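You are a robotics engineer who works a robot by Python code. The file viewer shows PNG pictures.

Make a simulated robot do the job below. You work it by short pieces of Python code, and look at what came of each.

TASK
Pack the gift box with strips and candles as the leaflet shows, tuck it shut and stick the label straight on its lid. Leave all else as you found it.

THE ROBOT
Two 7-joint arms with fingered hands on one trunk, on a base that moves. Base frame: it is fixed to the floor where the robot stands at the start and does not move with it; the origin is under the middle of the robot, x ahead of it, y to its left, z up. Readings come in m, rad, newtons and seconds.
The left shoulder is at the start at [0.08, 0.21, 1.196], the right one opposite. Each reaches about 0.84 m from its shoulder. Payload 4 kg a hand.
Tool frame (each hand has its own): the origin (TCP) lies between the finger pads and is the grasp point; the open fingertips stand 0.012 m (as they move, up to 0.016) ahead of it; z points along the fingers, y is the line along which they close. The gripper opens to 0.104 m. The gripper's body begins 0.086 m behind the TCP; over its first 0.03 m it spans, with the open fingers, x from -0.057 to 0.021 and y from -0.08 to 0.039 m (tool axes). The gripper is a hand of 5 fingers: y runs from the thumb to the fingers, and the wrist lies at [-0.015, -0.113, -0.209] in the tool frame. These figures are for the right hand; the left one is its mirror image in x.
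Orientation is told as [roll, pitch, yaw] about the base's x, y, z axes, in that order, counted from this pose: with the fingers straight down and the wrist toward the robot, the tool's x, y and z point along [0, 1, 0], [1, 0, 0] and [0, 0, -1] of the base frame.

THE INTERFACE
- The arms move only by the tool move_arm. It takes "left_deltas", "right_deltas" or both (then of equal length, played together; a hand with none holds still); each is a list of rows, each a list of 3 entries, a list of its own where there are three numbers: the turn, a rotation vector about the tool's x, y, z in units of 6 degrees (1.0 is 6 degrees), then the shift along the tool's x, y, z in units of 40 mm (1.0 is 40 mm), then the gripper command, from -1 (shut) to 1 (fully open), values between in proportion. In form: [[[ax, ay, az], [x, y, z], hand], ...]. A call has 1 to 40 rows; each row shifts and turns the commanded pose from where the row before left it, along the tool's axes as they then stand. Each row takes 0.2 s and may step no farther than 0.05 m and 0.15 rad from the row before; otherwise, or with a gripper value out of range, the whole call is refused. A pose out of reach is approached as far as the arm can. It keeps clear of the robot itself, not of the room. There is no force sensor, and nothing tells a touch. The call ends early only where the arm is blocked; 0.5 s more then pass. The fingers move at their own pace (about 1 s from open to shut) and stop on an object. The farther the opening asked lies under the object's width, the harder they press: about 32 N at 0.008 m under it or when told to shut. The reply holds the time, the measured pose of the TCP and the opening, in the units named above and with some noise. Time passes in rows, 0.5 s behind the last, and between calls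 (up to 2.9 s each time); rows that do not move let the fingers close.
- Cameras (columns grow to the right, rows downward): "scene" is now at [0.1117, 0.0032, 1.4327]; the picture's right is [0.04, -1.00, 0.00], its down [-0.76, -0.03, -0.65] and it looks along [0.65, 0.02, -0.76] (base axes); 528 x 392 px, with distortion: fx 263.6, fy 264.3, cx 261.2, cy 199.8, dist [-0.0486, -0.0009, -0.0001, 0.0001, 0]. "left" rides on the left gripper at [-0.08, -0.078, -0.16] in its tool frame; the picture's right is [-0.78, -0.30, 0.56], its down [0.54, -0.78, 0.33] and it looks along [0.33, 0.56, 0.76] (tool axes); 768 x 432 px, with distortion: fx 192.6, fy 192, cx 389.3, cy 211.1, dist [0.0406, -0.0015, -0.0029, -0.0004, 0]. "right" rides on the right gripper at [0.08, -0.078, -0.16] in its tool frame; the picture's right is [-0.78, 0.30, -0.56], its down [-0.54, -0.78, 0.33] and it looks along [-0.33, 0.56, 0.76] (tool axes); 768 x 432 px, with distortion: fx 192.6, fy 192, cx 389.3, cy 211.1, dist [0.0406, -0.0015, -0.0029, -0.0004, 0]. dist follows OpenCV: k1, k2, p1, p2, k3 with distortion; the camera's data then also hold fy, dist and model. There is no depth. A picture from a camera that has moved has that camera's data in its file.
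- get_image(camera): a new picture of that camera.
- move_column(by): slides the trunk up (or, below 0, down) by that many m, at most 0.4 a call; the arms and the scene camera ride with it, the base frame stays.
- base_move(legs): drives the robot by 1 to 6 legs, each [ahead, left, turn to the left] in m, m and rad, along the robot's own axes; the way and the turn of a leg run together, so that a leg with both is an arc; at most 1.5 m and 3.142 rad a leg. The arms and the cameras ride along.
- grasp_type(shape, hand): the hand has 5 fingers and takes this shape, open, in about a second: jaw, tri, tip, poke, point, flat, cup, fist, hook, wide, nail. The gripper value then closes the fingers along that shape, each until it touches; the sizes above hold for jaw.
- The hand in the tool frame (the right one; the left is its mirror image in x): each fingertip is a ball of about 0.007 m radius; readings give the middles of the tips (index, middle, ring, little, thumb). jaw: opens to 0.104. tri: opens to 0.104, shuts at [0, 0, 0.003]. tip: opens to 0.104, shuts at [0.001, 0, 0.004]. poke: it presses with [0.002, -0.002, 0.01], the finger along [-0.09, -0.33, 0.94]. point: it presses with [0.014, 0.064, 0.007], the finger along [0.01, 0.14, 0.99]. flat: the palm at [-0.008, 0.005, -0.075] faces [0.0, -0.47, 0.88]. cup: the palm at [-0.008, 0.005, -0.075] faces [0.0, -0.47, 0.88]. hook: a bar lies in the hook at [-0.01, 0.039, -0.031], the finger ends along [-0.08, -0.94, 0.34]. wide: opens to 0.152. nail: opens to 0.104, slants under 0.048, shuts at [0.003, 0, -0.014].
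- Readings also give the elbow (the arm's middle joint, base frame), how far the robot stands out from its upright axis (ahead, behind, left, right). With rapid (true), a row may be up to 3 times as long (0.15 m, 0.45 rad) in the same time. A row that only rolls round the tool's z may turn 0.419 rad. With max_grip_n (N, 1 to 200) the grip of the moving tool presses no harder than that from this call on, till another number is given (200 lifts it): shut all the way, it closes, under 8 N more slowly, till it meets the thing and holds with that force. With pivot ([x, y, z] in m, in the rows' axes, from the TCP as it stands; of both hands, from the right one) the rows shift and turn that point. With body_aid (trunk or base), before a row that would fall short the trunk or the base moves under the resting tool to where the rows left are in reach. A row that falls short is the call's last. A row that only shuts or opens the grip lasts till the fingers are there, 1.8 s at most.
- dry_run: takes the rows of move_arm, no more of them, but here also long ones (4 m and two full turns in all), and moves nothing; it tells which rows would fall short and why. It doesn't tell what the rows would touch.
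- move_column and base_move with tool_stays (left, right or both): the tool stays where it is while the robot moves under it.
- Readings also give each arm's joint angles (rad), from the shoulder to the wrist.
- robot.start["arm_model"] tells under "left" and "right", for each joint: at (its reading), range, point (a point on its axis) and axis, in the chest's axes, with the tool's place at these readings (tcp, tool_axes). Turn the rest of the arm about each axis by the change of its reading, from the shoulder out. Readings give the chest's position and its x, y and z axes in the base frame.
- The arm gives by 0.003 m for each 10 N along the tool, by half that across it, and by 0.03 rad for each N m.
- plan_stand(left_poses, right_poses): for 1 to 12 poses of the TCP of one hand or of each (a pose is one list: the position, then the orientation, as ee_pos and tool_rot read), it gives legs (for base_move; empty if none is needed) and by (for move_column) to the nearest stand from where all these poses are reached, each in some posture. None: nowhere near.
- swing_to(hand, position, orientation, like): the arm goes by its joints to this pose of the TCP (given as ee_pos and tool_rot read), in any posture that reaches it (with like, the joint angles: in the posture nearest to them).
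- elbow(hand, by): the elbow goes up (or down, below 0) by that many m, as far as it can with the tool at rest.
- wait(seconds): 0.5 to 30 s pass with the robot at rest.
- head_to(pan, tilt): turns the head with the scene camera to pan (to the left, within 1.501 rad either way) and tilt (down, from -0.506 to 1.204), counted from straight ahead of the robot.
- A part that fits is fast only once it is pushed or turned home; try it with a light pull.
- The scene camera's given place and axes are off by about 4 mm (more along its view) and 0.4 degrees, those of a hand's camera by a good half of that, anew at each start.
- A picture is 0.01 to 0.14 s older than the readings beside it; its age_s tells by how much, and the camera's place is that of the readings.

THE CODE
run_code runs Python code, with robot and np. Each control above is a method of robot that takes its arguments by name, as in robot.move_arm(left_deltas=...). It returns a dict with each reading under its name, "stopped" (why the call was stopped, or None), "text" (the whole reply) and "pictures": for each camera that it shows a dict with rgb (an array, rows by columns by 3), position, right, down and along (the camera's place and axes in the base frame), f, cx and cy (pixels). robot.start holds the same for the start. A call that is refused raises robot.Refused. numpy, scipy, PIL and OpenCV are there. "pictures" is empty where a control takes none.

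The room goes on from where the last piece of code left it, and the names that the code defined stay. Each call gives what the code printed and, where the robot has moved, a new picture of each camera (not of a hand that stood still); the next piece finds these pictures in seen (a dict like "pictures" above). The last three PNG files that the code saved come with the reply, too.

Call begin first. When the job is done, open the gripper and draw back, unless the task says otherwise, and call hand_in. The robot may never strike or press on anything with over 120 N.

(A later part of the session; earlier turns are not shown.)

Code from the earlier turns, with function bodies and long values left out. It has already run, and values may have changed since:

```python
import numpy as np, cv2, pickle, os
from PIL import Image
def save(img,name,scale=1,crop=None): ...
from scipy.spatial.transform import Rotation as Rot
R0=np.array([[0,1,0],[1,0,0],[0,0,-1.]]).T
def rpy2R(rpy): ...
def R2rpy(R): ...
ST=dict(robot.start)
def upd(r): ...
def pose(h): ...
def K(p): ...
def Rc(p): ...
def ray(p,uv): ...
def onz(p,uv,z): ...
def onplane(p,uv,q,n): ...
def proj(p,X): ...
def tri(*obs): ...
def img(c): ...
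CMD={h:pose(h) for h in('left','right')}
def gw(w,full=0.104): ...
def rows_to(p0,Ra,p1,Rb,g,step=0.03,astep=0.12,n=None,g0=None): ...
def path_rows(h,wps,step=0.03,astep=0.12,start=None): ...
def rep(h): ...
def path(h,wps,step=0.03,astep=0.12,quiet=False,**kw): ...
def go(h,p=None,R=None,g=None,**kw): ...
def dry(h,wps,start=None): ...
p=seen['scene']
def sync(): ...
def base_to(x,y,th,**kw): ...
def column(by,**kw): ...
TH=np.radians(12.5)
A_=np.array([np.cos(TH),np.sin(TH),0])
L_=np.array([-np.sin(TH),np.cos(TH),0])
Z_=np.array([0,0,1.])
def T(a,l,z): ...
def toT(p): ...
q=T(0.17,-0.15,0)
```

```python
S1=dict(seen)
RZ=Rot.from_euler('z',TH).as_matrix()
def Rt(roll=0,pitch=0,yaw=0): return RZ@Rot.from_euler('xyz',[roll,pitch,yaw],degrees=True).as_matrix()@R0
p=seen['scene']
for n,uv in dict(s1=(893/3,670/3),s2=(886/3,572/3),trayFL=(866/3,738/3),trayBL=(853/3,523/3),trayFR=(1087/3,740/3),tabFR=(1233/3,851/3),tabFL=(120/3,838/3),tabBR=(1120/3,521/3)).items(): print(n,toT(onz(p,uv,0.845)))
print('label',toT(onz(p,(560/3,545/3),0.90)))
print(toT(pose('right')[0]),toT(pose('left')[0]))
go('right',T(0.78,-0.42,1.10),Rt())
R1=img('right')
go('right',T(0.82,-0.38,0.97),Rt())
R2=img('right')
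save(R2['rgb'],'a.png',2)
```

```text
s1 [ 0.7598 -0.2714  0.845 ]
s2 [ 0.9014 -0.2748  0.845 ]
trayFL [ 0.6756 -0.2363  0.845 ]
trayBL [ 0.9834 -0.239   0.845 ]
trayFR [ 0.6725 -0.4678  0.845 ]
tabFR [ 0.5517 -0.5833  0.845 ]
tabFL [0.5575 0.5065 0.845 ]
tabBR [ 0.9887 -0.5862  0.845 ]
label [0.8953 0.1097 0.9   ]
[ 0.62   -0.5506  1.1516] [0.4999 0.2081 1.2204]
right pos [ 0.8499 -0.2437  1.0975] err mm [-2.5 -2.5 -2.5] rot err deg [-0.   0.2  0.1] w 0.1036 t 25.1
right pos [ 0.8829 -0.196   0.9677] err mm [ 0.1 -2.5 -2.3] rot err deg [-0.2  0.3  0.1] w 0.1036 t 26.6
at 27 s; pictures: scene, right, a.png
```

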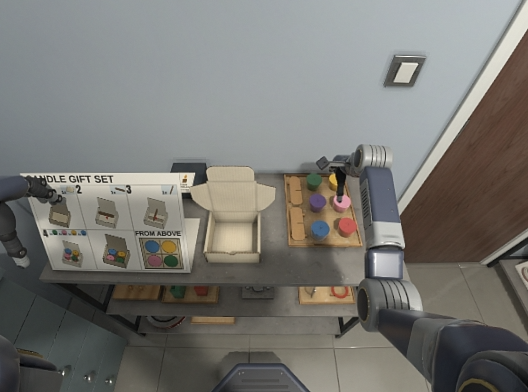

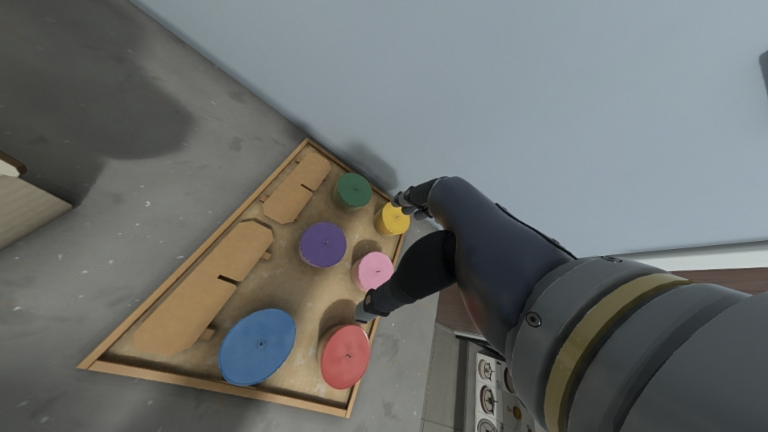

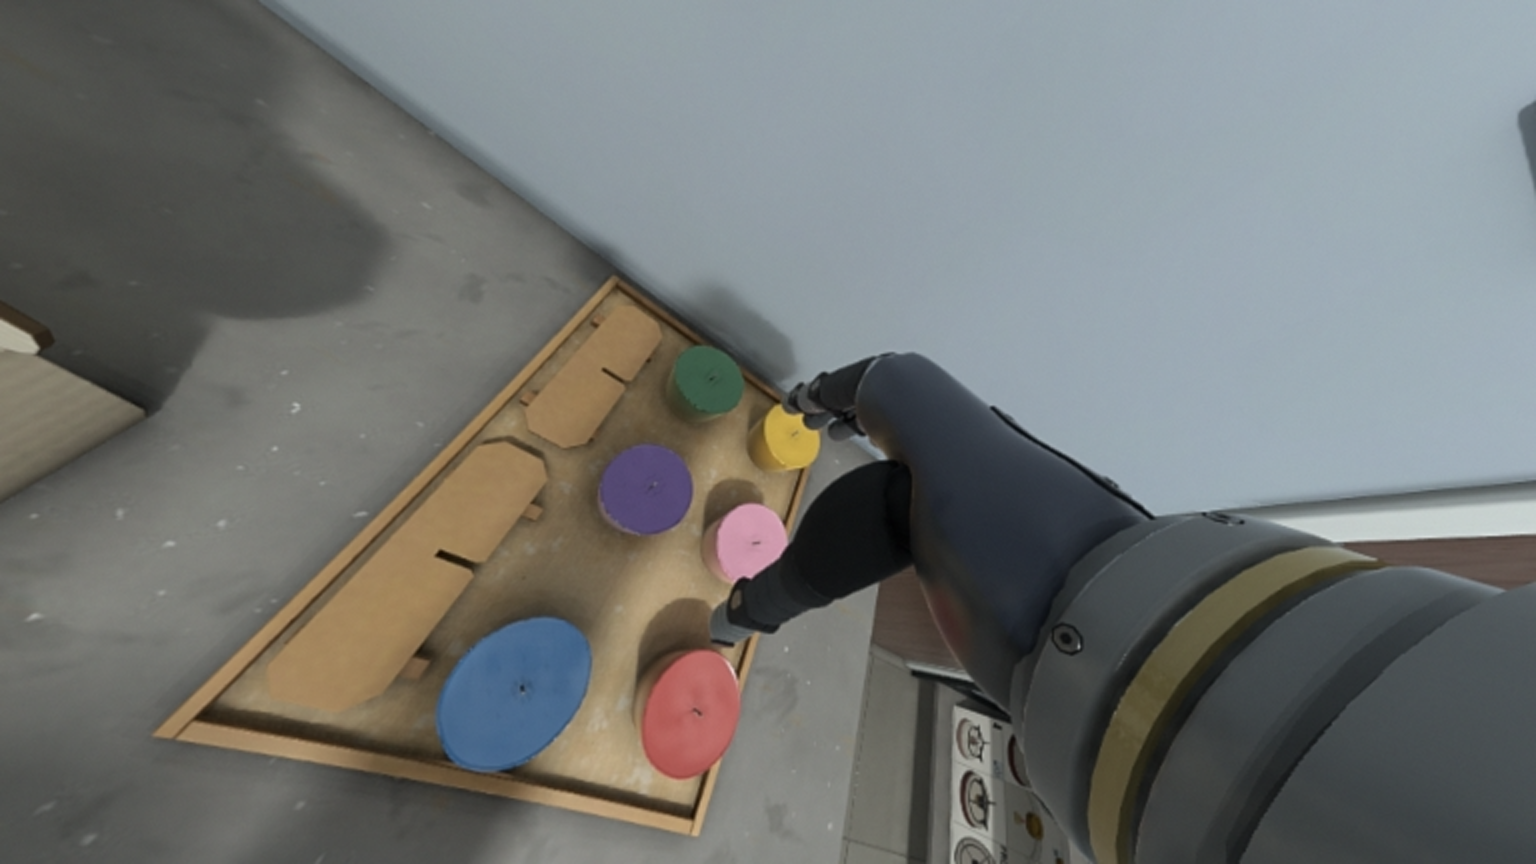

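```python
from PIL import ImageDraw
def ortho(p,z,a0,a1,l0,l1,res=0.0003,grid=0.01,name=None):
    # top view: up = +a, right = -l
    aa=np.arange(a1,a0,-res);ll=np.arange(l1,l0,-res)
    Lg,Ag=np.meshgrid(ll,aa)
    X=Ag[...,None]*A_+Lg[...,None]*L_+z*Z_
    im=warp(p,X)
    im=Image.fromarray(im);d=ImageDraw.Draw(im,'RGBA')
    if grid:
        for a in np.arange(np.ceil(a0/grid)*grid,a1,grid):
            y=(a1-a)/res;d.line([(0,y),(im.width,y)],fill=(0,255,255,60));d.text((2,y-10),'%.3f'%a,fill=(255,255,0,255))
        for i,l in enumerate(np.arange(np.ceil(l0/grid)*grid,l1,grid)):
            x=(l1-l)/res;d.line([(x,0),(x,im.height)],fill=(0,255,255,60));d.text((x+1,2+10*(i%2)),'%.3f'%l,fill=(255,255,0,255))
    im=np.array(im)
    if name: Image.fromarray(im).save(name)
    return im
def warp(p,X):
    Y=(X-p['position'])@Rc(p);zc=np.maximum(Y[...,2],1e-3);x=Y[...,0]/zc;y=Y[...,1]/zc
    k1,k2,p1,p2,k3=p['dist'];r2=x*x+y*y;f=1+k1*r2+k2*r2*r2
    xd=x*f+2*p1*x*y+p2*(r2+2*x*x);yd=y*f+p1*(r2+2*y*y)+2*p2*x*y
    u=p['f']*xd+p['cx'];v=p['fy']*yd+p['cy'];u[r2>9]=-10
    return cv2.remap(p['rgb'],u.astype(np.float32),v.astype(np.float32),cv2.INTER_CUBIC)
for i in range(5):
    upd(robot.wait(seconds=0.5));print(ST['right_ee_pos'],ST['right_tool_rot'],ST['robot x, y, heading'],ST['chest position'])
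print(R1['position'],R2['position'])
save(R1['rgb'],'a.png',4,(150,150,450,400))
save(R2['rgb'],'b.png',4,(70,130,400,420))
```

```text
[0.8831, -0.1954, 0.9685] [-0.002, 0.003, 0.22] [0.1997, -0.1115, 0.218] [0.2016, -0.1099, 1.3453]
[0.8833, -0.1957, 0.9689] [-0.002, 0.003, 0.22] [0.1997, -0.1115, 0.218] [0.2015, -0.11, 1.3453]
[0.8834, -0.1956, 0.969] [-0.002, 0.003, 0.22] [0.1997, -0.1115, 0.218] [0.2015, -0.11, 1.3453]
[0.8833, -0.1956, 0.9689] [-0.002, 0.003, 0.22] [0.1997, -0.1115, 0.218] [0.2015, -0.11, 1.3453]
[0.8833, -0.1956, 0.9689] [-0.002, 0.003, 0.22] [0.1997, -0.1115, 0.218] [0.2015, -0.11, 1.3453]
[ 0.7583 -0.1816  1.2583] [ 0.791  -0.1341  1.1277]
at 29 s; pictures: scene, a.png, b.png
```

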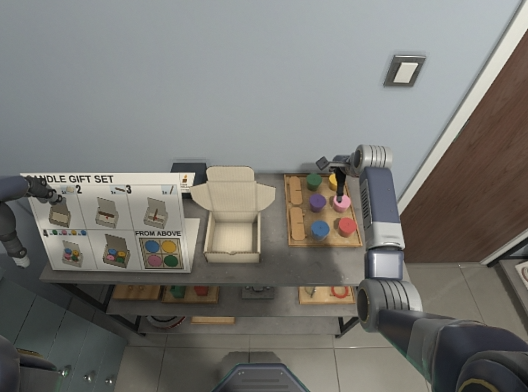

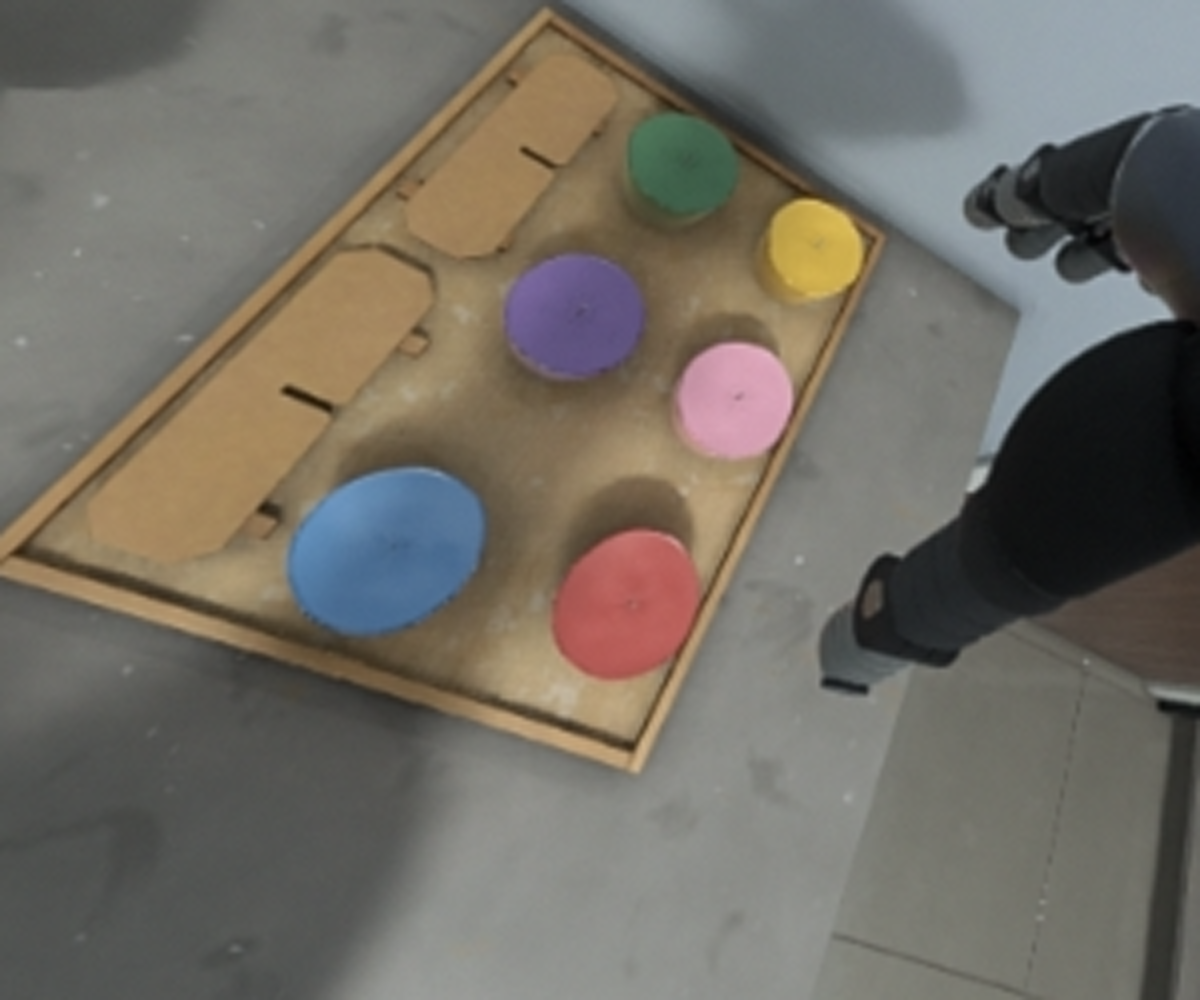

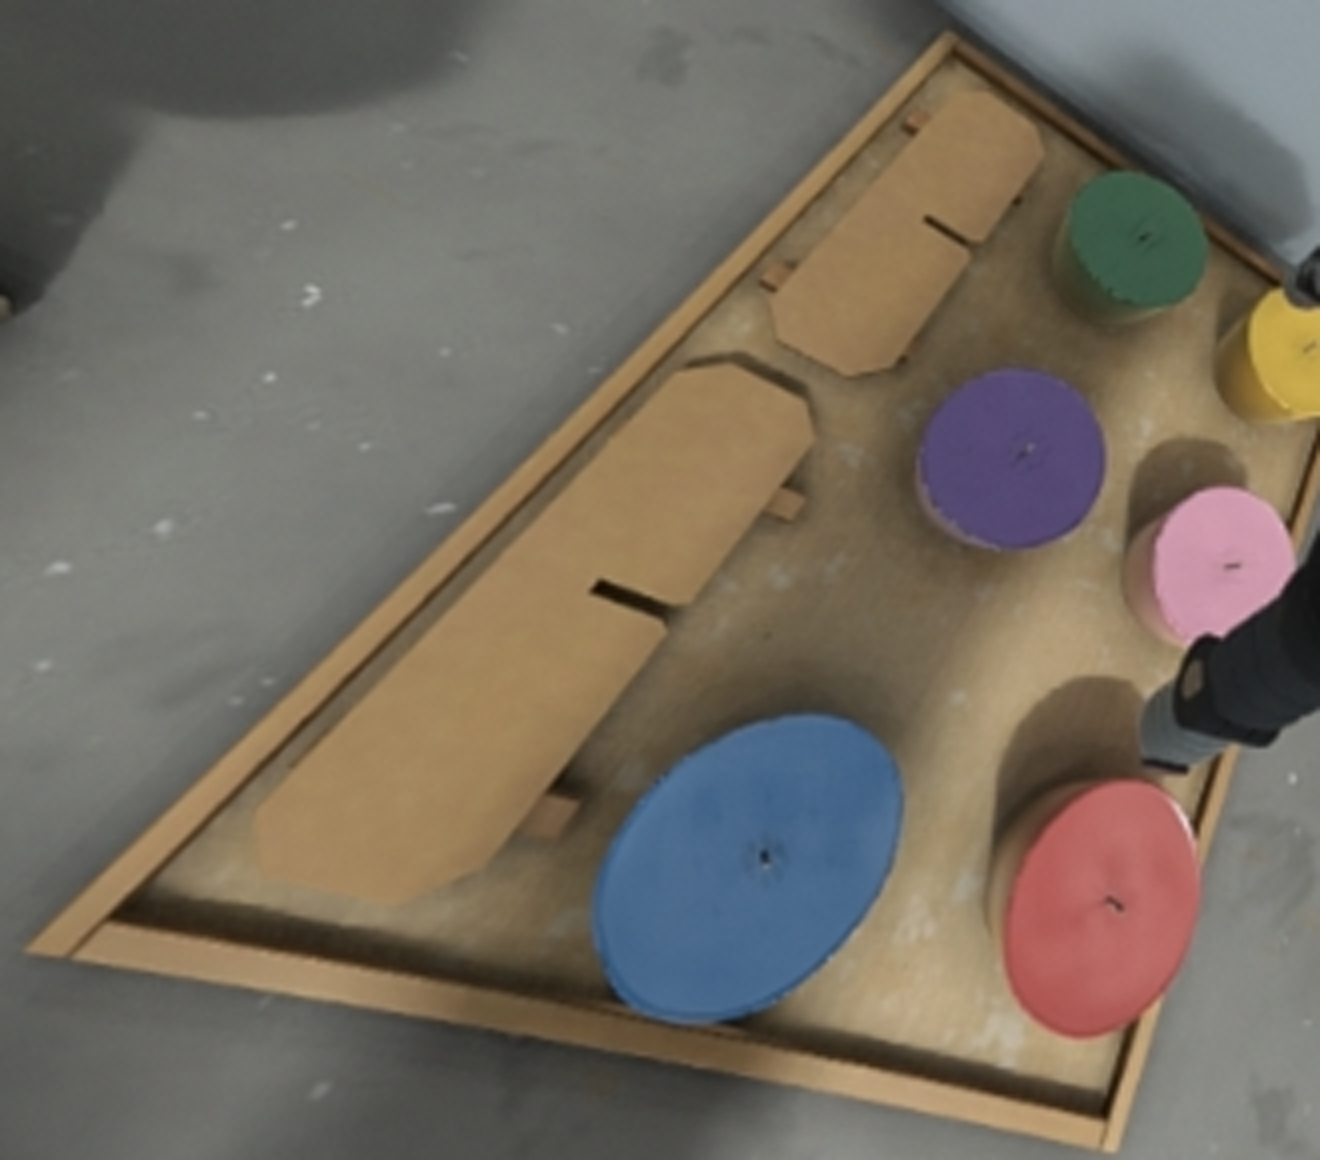

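```python
R2=img('right')
def settle(h,t=0.6):
    upd(robot.wait(seconds=t))
def look(h,p,R,**kw):
    go(h,p,R,**kw);settle(h);return img(h)
R3=look('right',T(0.70,-0.36,0.97),Rt())
R4=look('right',T(0.72,-0.30,1.0),Rt(yaw=60))
save(R3['rgb'],'a.png',2);save(R4['rgb'],'b.png',2)
```

```text
right pos [ 0.7618 -0.2023  0.9681] err mm [ 0.5 -2.3 -1.9] rot err deg [-0.1  0.1  0.1] w 0.1036 t 30.7
right pos [ 0.7675 -0.1361  0.9991] err mm [-0.4  1.  -0.9] rot err deg [0.  0.1 0.3] w 0.1036 t 33.5
at 34 s; pictures: scene, right, a.png, b.png
```

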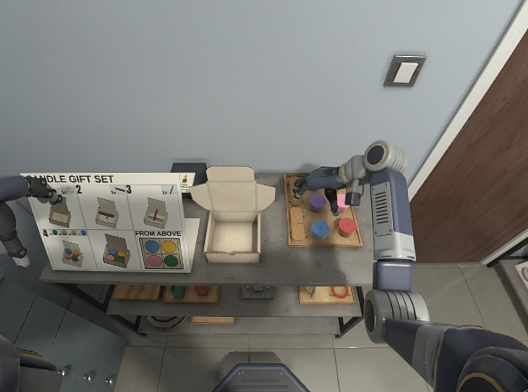

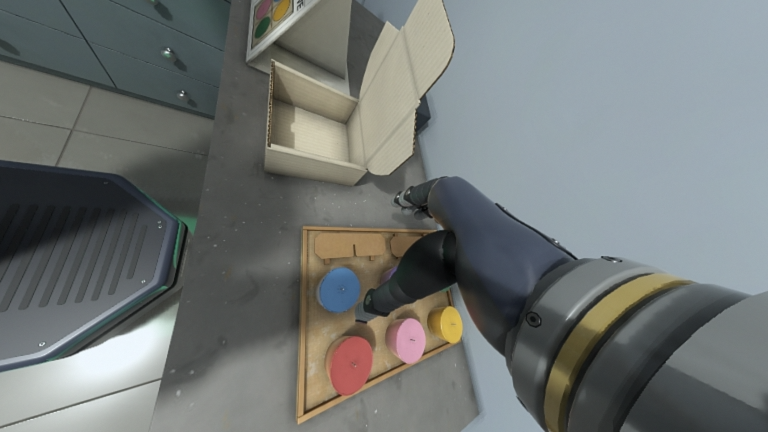

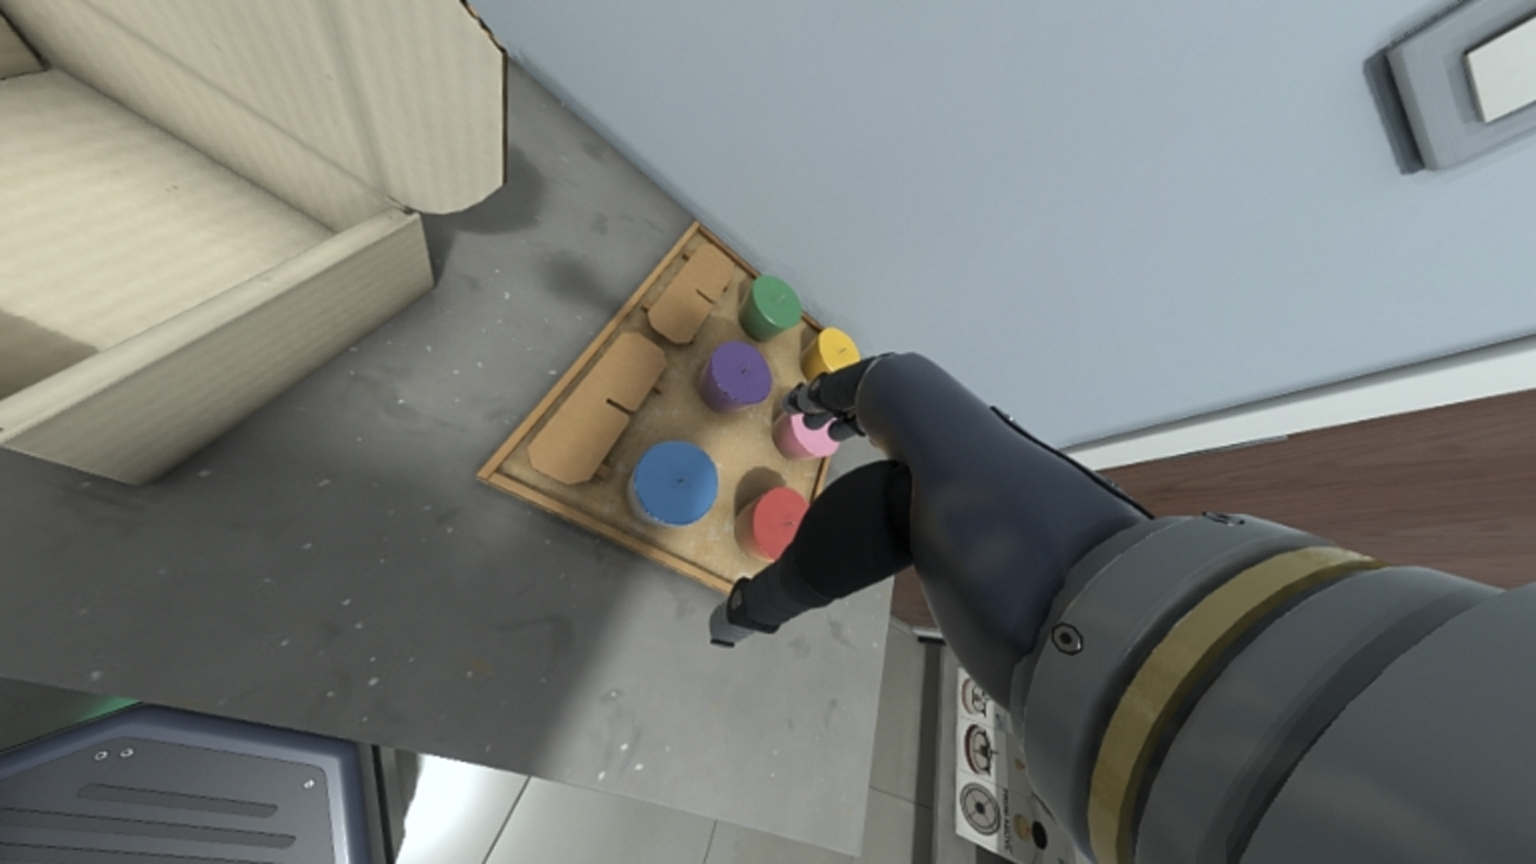

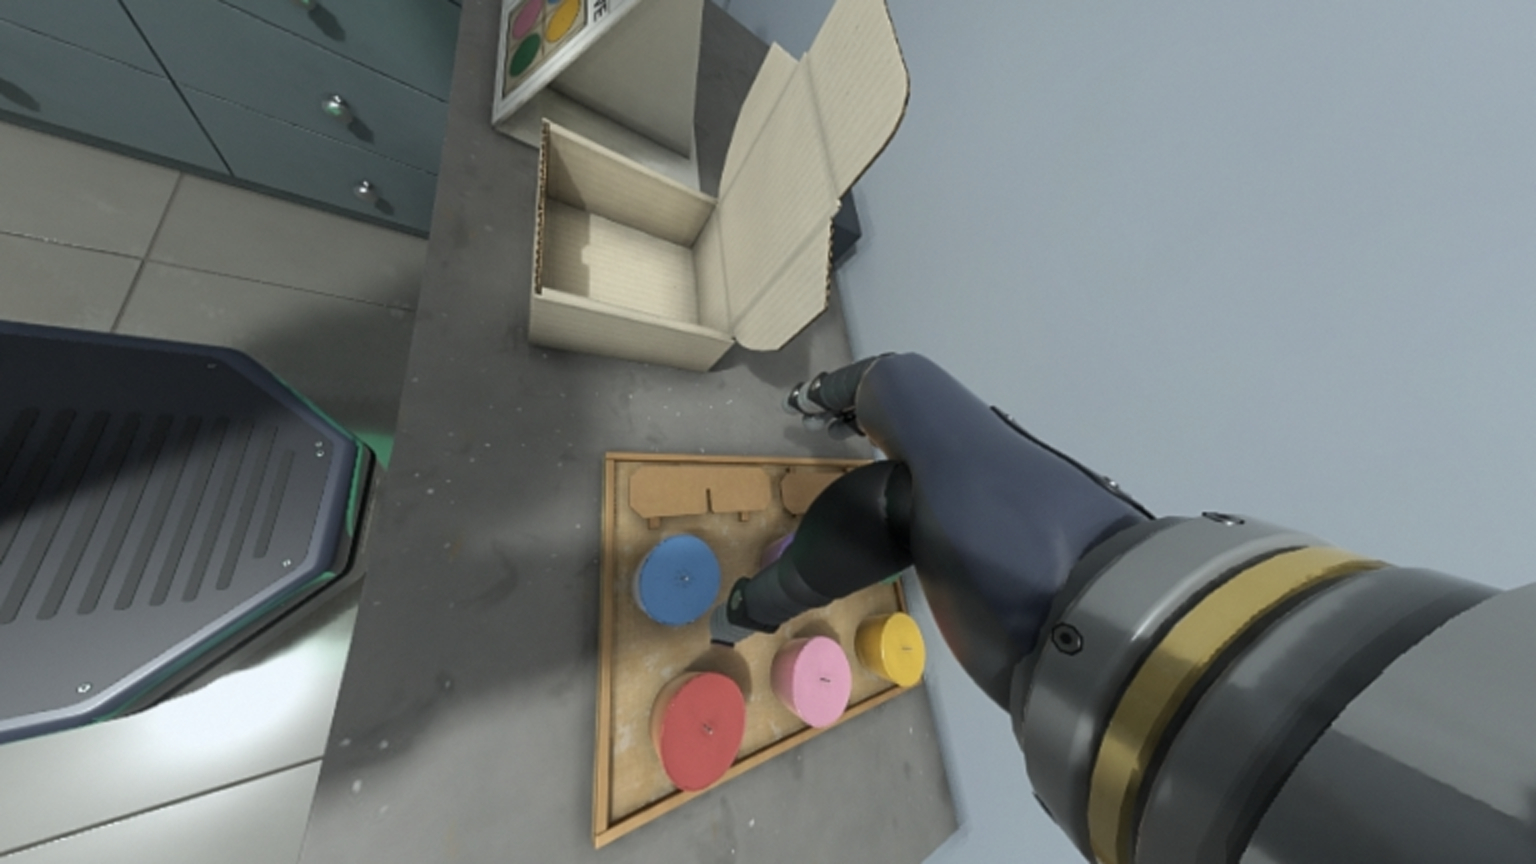

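```python
def t(*obs):
    X,res=tri(*obs);return toT(X),res
h=lambda x,y:((x+0.5)/2-0.5,(y+0.5)/2-0.5)
def c4(x,y,x0,y0,s=4): return ((x+0.5)/s-0.5+x0,(y+0.5)/s-0.5+y0)
print('slot1 end',t((R1,c4(285,390,150,150)),(R2,c4(595,586,70,130)),(R3,h(608,400)),(R4,h(708,488))))
print('slot2 end',t((R1,c4(522,149,150,150)),(R2,c4(924,218,70,130)),(R3,h(697,290))))
print('tray FL',t((R2,c4(25,950,70,130)),(R3,h(477,477)),(R4,h(606,453))))
print('tray BL',t((R1,c4(547,7,150,150)),(R2,c4(951,30,70,130)),(R3,h(697,221))))
print('blue wick',t((R1,c4(397,545,150,150)),(R2,c4(764,857,70,130)),(R3,h(682,480)),(R4,h(686,579))))
ims=[ortho(p,0.853,0.66,1.0,-0.36,-0.22,res=0.00035) for p in(R1,R2,R3,R4)]
save(np.hstack(ims),'a.png')
```

```text
slot1 end (array([ 0.7484, -0.2716,  0.8645]), [0.0011, 0.0005, 0.0006, 0.0009])
slot2 end (array([ 0.8853, -0.277 ,  0.8622]), [0.0013, 0.0018, 0.0005])
tray FL (array([ 0.6712, -0.2413,  0.8584]), [0.0003, 0.0009, 0.0008])
tray BL (array([ 0.9693, -0.2407,  0.8532]), [0.001, 0.0013, 0.0006])
blue wick (array([ 0.7131, -0.3363,  0.8946]), [0.0014, 0.0018, 0.0012, 0.0015])
at 34 s; pictures: a.png
```

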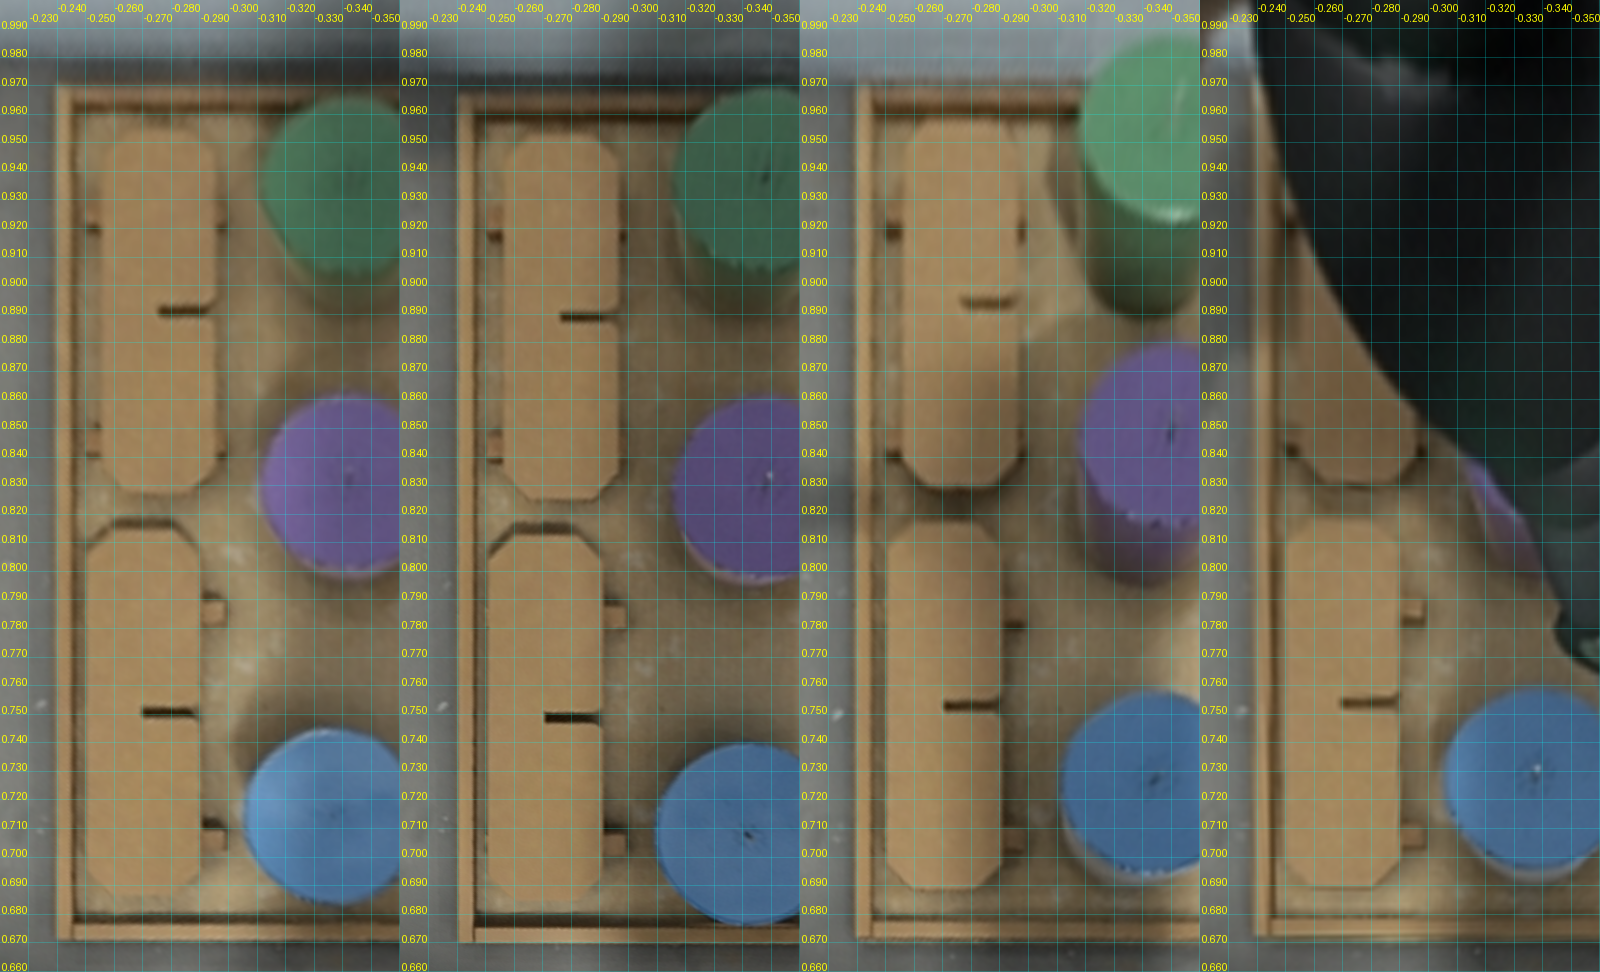

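```python
VR=[R1,R2,R3,R4]
VR.append(look('right',T(0.62,-0.28,1.0),Rt(yaw=90)))
VR.append(look('right',T(0.62,-0.40,1.0),Rt(yaw=30)))
L1=look('left',T(0.55,0.20,1.26),Rt())
L2=look('left',T(0.84,0.12,1.20),Rt(yaw=-20))
VL=[L1,L2]
save(L2['rgb'],'a.png',2);save(VR[4]['rgb'],'b.png',2)
```

```text
right pos [ 0.6641 -0.1411  0.9981] err mm [-1.8 -1.9 -1.9] rot err deg [-0.2 -0.3  0.1] w 0.1036 t 35.6
right pos [ 0.6931 -0.2591  0.9995] err mm [ 1.2 -2.8 -0.5] rot err deg [-0.1 -0.2 -0.1] w 0.1036 t 38.4
left pos [0.494  0.3144 1.2594] err mm [ 0.3  0.1 -0.6] rot err deg [ 0.   0.1 -0.1] w 0.1036 t 40.1
left pos [0.7935 0.2993 1.2005] err mm [-0.6  0.3  0.5] rot err deg [-0.3  0.  -0.1] w 0.1036 t 43.5
at 44 s; pictures: scene, right, left, a.png, b.png
```

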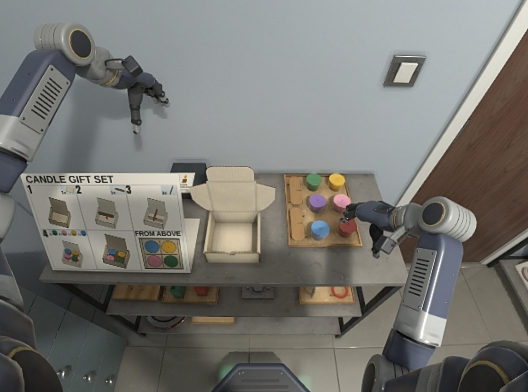

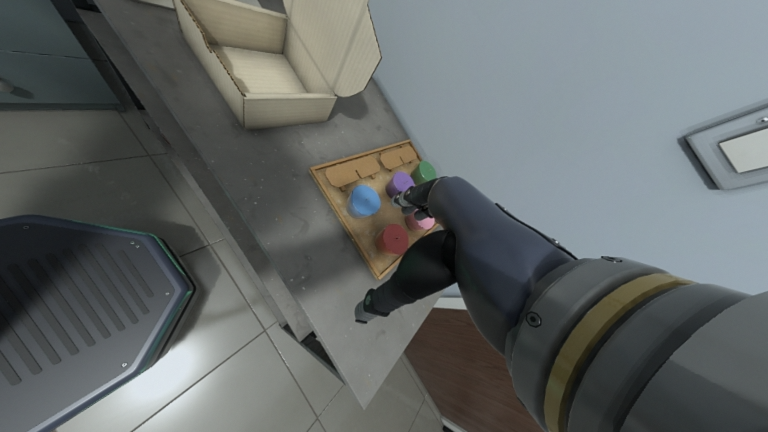

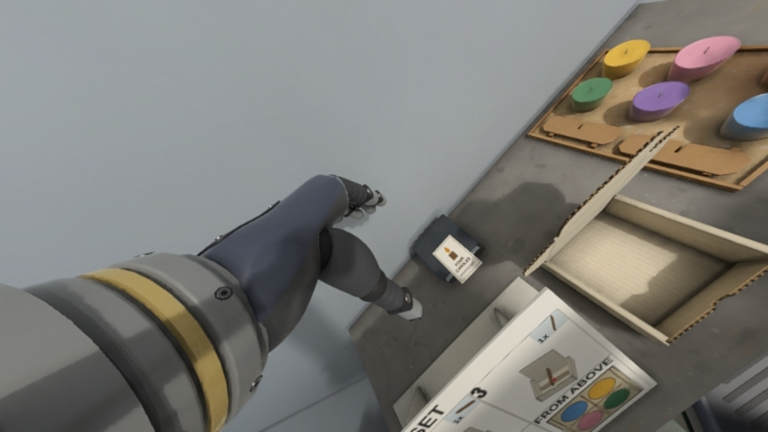

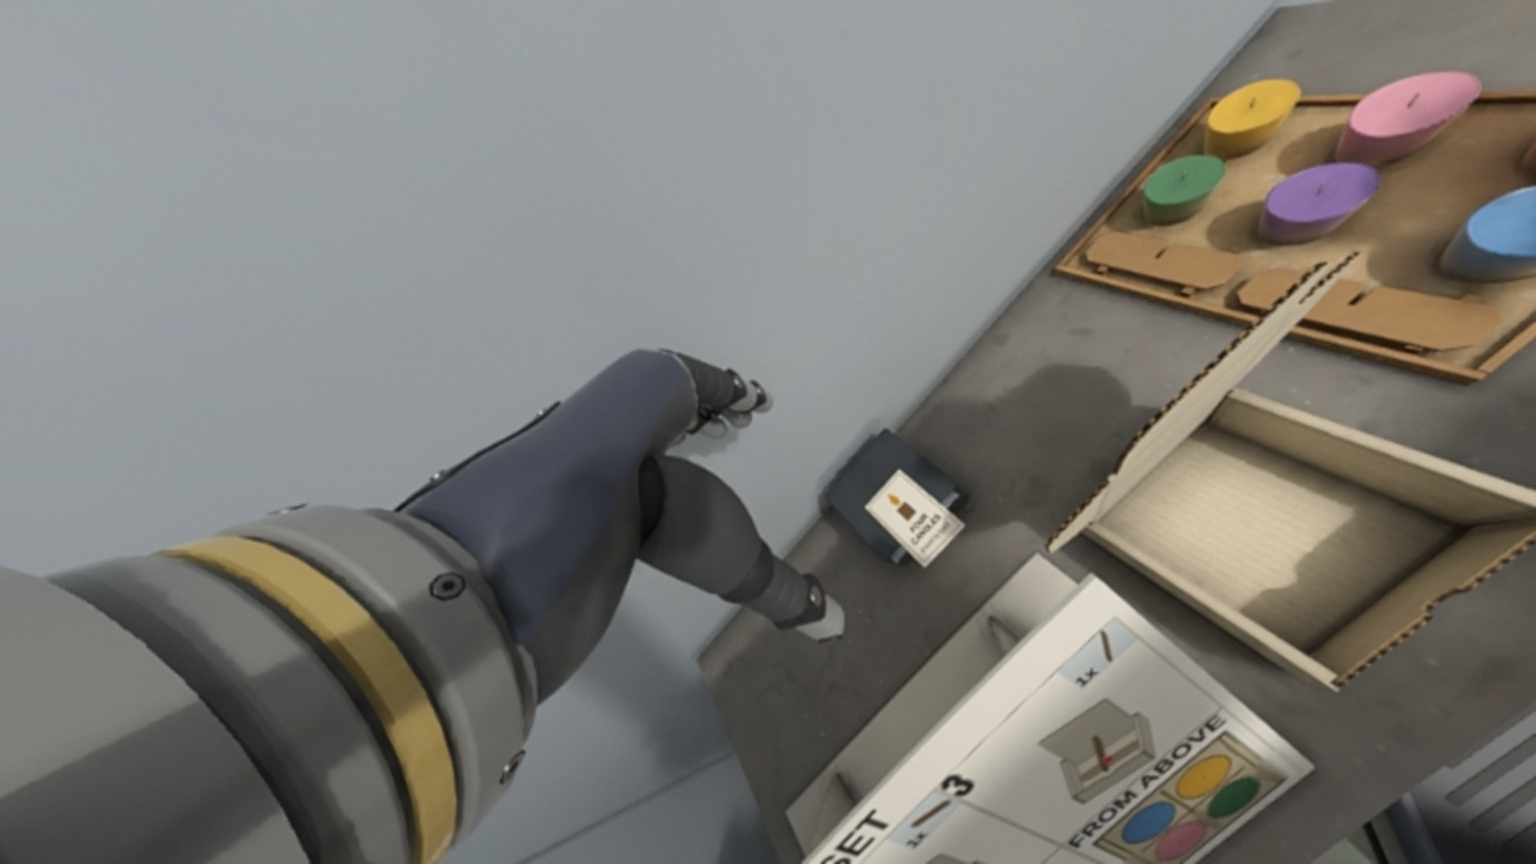

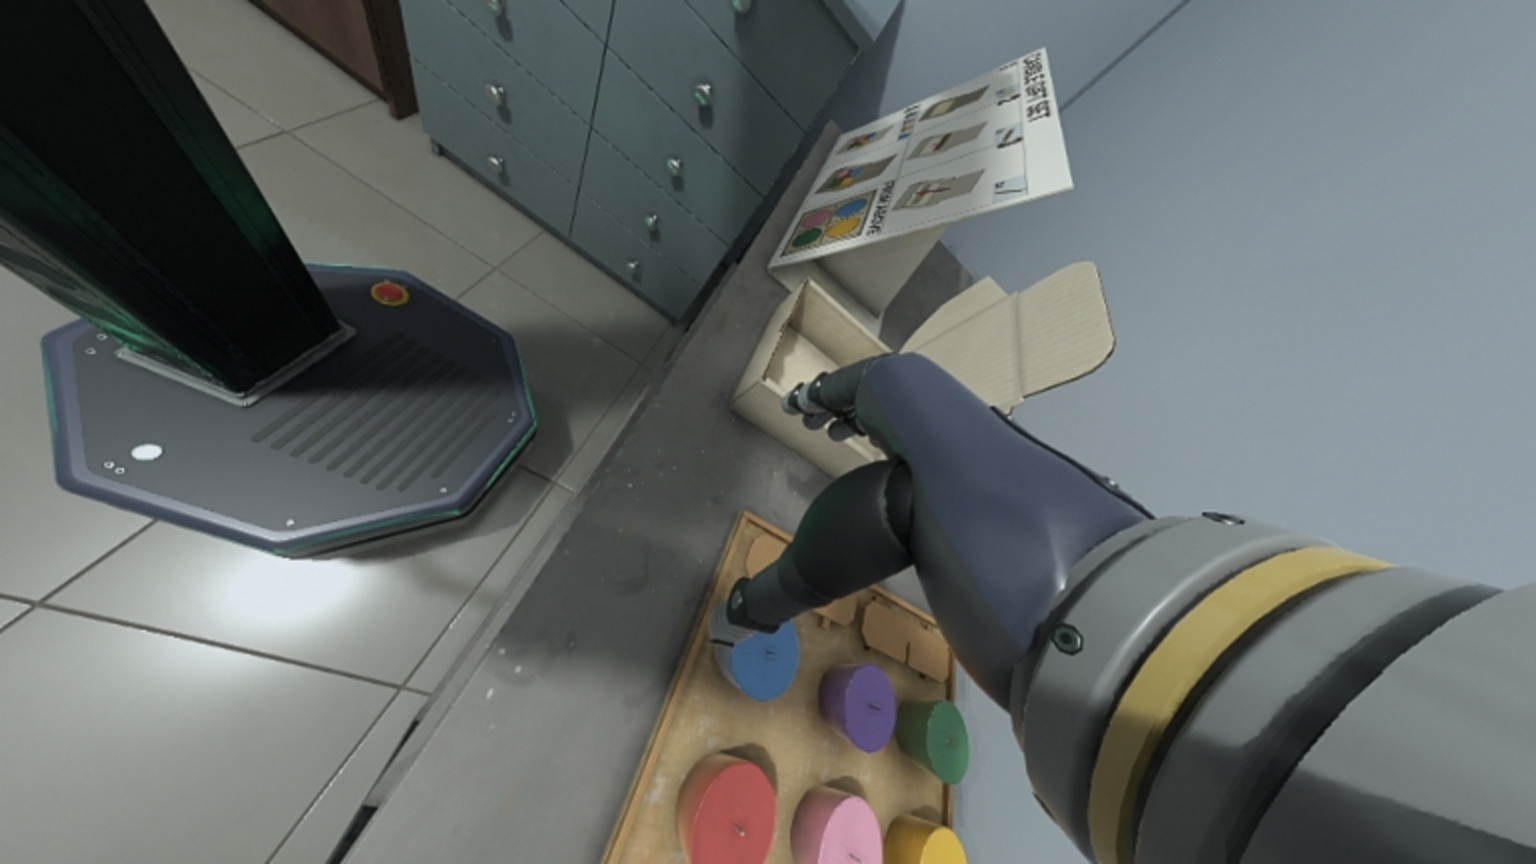

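```python
go('right',T(0.60,-0.50,1.05),Rt(yaw=0))
VS=[img('scene')]
VL.append(look('left',T(0.72,0.05,1.20),Rt(yaw=-60)))
go('left',T(0.60,-0.02,1.20),Rt(yaw=-60))
VL.append(look('left',T(0.62,-0.06,1.03),Rt(yaw=-40)))
VL.append(look('left',T(0.60,-0.13,1.02),Rt(yaw=-90)))
VL.append(look('left',T(0.62,-0.10,1.00),Rt(yaw=0)))
VL.append(look('left',T(0.52,0.0,1.05),Rt(yaw=-15)))
save(np.vstack([np.hstack([VL[2]['rgb'],VL[3]['rgb']]),np.hstack([VL[4]['rgb'],VL[5]['rgb']])]),'a.png')
```

```text
right pos [ 0.6943 -0.36    1.05  ] err mm [ 0.3 -1.7  0. ] rot err deg [ 0.3 -0.1 -0. ] w 0.1036 t 45.6
left pos [0.6911 0.2038 1.2001] err mm [-1.  -0.9  0.1] rot err deg [ 0.  -0.1 -0.2] w 0.1036 t 47.3
left pos [0.5913 0.1109 1.2006] err mm [1.2 0.6 0.6] rot err deg [ 0.2 -0.2  0. ] w 0.1036 t 49.3
left pos [0.6187 0.074  1.0297] err mm [ 0.4 -1.6 -0.3] rot err deg [-0.1  0.1 -0.2] w 0.1036 t 51.1
left pos [0.6151 0.0008 1.0201] err mm [ 1.2 -2.1  0.1] rot err deg [-0.3 -0.1  0. ] w 0.1036 t 53.8
left pos [0.6265 0.0343 1.0001] err mm [-0.4 -2.3  0.1] rot err deg [-0.1  0.   0. ] w 0.1036 t 57.7
left pos [0.5076 0.1125 1.0496] err mm [-0.1 -0.  -0.4] rot err deg [-0.1 -0.1  0. ] w 0.1036 t 59.7
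at 60 s; pictures: scene, right, left, a.png
```

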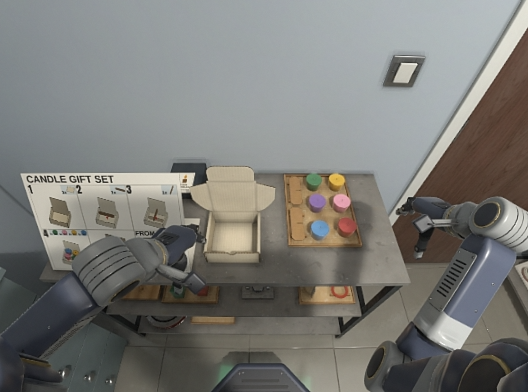

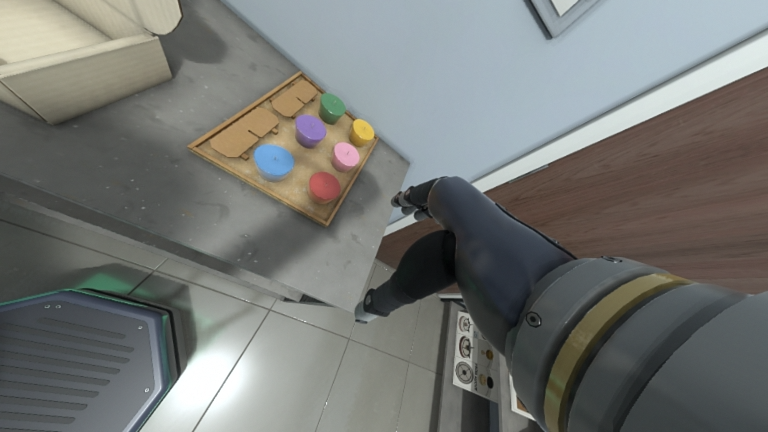

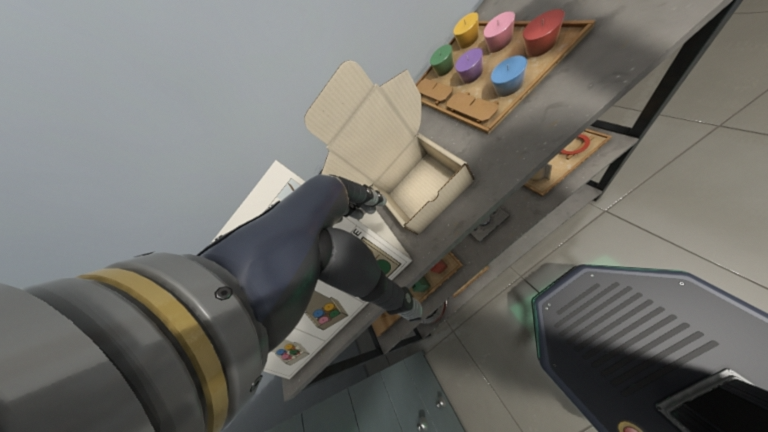

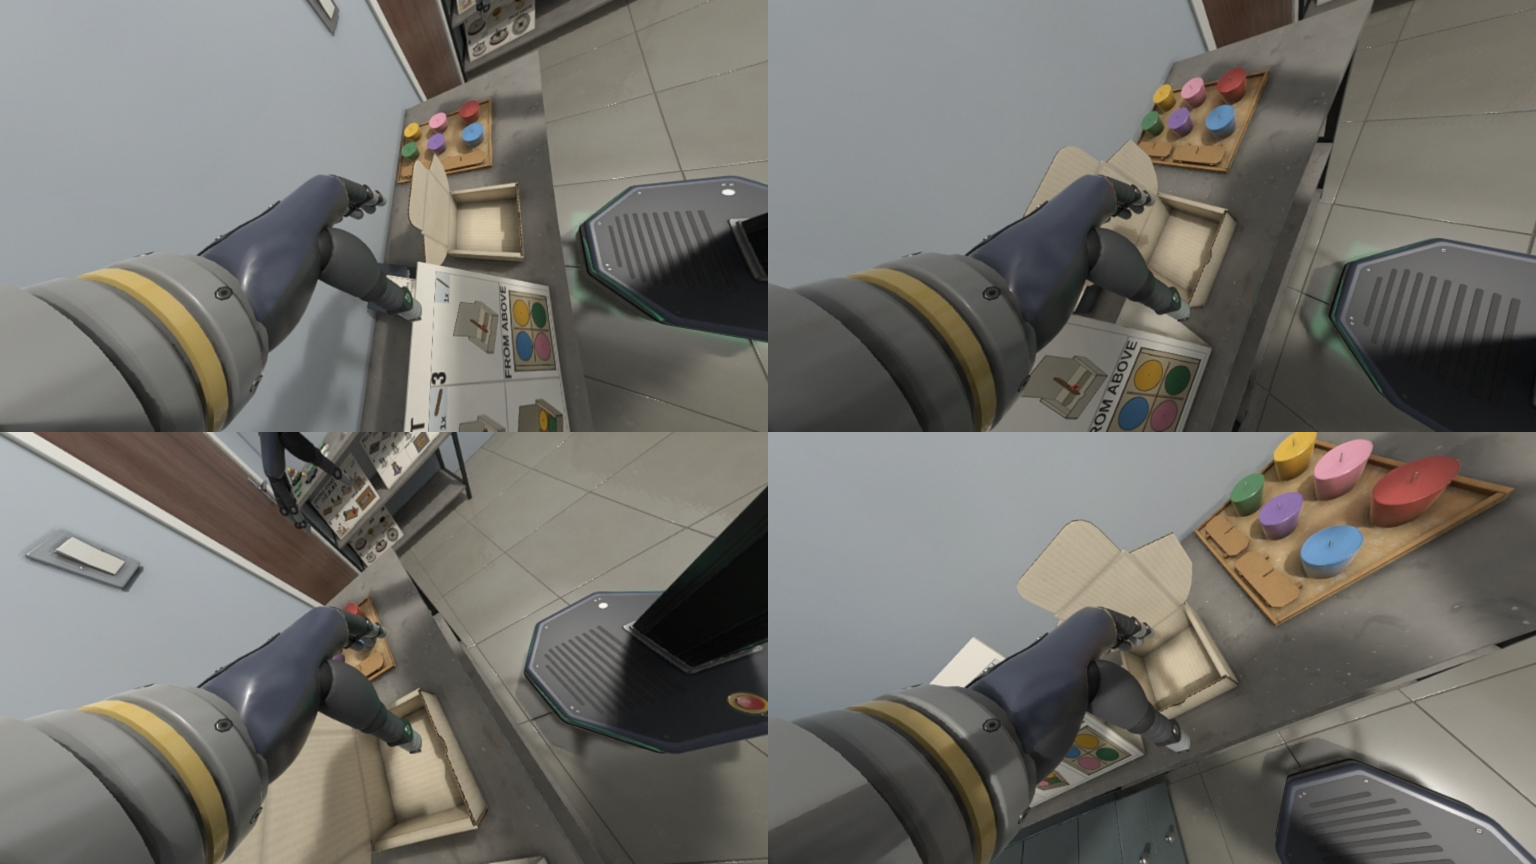

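```python
from scipy.optimize import least_squares
VR.append(img('right'))
maskR=np.ones((432,768),np.uint8)*255
cv2.fillPoly(maskR,[np.array([(385,195),(450,168),(580,250),(768,285),(768,432),(505,432),(495,340),(455,295),(375,330),(348,325),(352,295),(400,235)])],0)
maskL=maskR[:,::-1].copy(); maskL=np.roll(maskL,8,1); maskL[290:,:10]=0
def planes():
    out=[]
    aa=np.arange(1.0,0.54,-0.0008);ll=np.arange(0.1,-0.6,-0.0008);Lg,Ag=np.meshgrid(ll,aa)
    for z in(0.845,0.895): out.append((Ag[...,None]*A_+Lg[...,None]*L_+z*Z_,0.015))
    TR=np.array([0.7159,0.2153,1.1031]);TL=np.array([0.6246,0.6344,1.1042]);BR=np.array([0.5321,0.1829,0.8797])
    u,v=np.meshgrid(np.linspace(0,1,540),np.linspace(0,1,370));out.append((TL+u[...,None]*(TR-TL)+v[...,None]*(BR-TR),0.015))
    aa=np.arange(0.9,-0.2,-0.003);ll=np.arange(0.5,-1.0,-0.003);Lg,Ag=np.meshgrid(ll,aa)
    out.append((Ag[...,None]*A_+Lg[...,None]*L_+0.2*Z_,0.05))
    return out
PL=planes()
views=[('right',p) for p in VR]+[('left',p) for p in VL]+[('scene',p) for p in VS]
sift=cv2.SIFT_create(contrastThreshold=0.015)
F=[]
for c,p in views:
    fl=[]
    m={'right':maskR,'left':maskL,'scene':np.ones((392,528),np.uint8)*255}[c]
    for X,tol in PL:
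        g=cv2.cvtColor(warp(p,X),cv2.COLOR_RGB2GRAY);mm=warp(dict(p,rgb=m),X);mm=cv2.erode((mm>250).astype(np.uint8),np.ones((9,9)))
        kp=sift.detect(g,mm)
        kk={}
        for k in kp:
            if k.size<9: k.angle=0;kk[(round(k.pt[0],1),round(k.pt[1],1))]=k
        kp,des=sift.compute(g,list(kk.values())) if kk else ([],None)
        if len(kp)<2: fl.append(None);continue
        pts=np.array([k.pt for k in kp],np.float32)
        W=np.stack([cv2.remap(X[...,i].astype(np.float32),pts[:,:1],pts[:,1:],cv2.INTER_LINEAR)[:,0] for i in range(3)],1).astype(float)
        fl.append((W,des/np.linalg.norm(des,axis=1,keepdims=True)))
    F.append(fl)
M=[]
for i in range(len(views)):
    for j in range(i+1,len(views)):
        for k,(X,tol) in enumerate(PL):
            if F[i][k] is None or F[j][k] is None: continue
            Wi,di=F[i][k];Wj,dj=F[j][k]
            D=2-2*di@dj.T;G=np.linalg.norm(Wi[:,None]-Wj[None],axis=2)
            b=D.argmin(1);Ds=np.sort(D,1)
            for a in range(len(Wi)):
                if G[a,b[a]]<tol and Ds[a,0]<0.6*Ds[a,1] and Ds[a,0]<0.15 and D[:,b[a]].argmin()==a: M.append((i,j,Wi[a],Wj[b[a]],k))
print(len(M),np.bincount([m[4] for m in M]))
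cn=['right','left','scene']
I=np.array([m[0] for m in M]);J=np.array([m[1] for m in M])
Rv=np.array([Rc(p) for c,p in views]);Ov=np.array([p['position'] for c,p in views]);Cv=np.array([cn.index(c) for c,p in views])
def camd(I,W):
    d=np.einsum('nji,nj->ni',Rv[I],W-Ov[I]);n=np.linalg.norm(d,axis=1);return d/n[:,None],n
dI,nI=camd(I,np.array([m[2] for m in M]));dJ,nJ=camd(J,np.array([m[3] for m in M]))
def resid(x,prior=True):
    x=x.reshape(3,6);dR=Rot.from_rotvec(x[:,:3]).as_matrix()
    R=Rv@dR[Cv];O=Ov+np.einsum('nij,nj->ni',Rv,x[Cv,3:])
    a=np.einsum('nij,nj->ni',R[I],dI);b=np.einsum('nij,nj->ni',R[J],dJ)
    n=np.cross(a,b);n/=np.linalg.norm(n,axis=1)[:,None]
    e=np.einsum('ni,ni->n',O[I]-O[J],n)/np.hypot(nI,nJ)*192/0.4
    if not prior: return e*0.4
    return np.r_[e,(x[:,:3]/0.005).ravel(),(x[:,3:]/0.003).ravel()]
e0=resid(np.zeros(18),False);sol=least_squares(resid,np.zeros(18),loss='cauchy',x_scale=0.003);e1=resid(sol.x,False)
print(np.median(abs(e0)),np.median(abs(e1)));x=sol.x.reshape(3,6);print(np.degrees(x[:,:3]),x[:,3:]*1000)
cov=np.linalg.inv(sol.jac.T@sol.jac);sd=np.sqrt(np.diag(cov)).reshape(3,6);print(np.degrees(sd[:,:3]),sd[:,3:]*1000)
for v in range(len(views)):
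    s_=(I==v)|(J==v);print(v,views[v][0],s_.sum(),np.median(abs(e0[s_])).round(2),np.median(abs(e1[s_])).round(2))
```

```text
1519 [524 321 306 368]
0.4665946490658597 0.21102547984584985
[[-0.0463 -0.2029  0.1485]
 [-0.0881  0.0481 -0.0519]
 [-0.34    0.0728 -0.0982]] [[-0.5678  0.0228  0.2475]
 [ 1.9008  0.3065 -2.5296]
 [ 1.1762  0.2862  1.9674]]
[[0.0471 0.0411 0.0398]
 [0.0399 0.0339 0.032 ]
 [0.1107 0.1089 0.0592]] [[1.3212 0.8163 1.7946]
 [1.3122 0.8336 1.8292]
 [1.7205 1.8549 2.132 ]]
0 right 139 0.37 0.33
1 right 95 0.46 0.46
2 right 143 0.32 0.25
3 right 210 0.36 0.37
4 right 182 0.44 0.21
5 right 222 0.49 0.24
6 right 229 0.48 0.22
7 left 323 0.48 0.14
8 left 113 0.73 0.16
9 left 283 0.91 0.22
10 left 271 0.42 0.21
11 left 162 0.44 0.26
12 left 171 0.3 0.26
13 left 233 0.43 0.18
14 scene 262 0.53 0.12
at 60 s; pictures: none, as the robot has not moved
```

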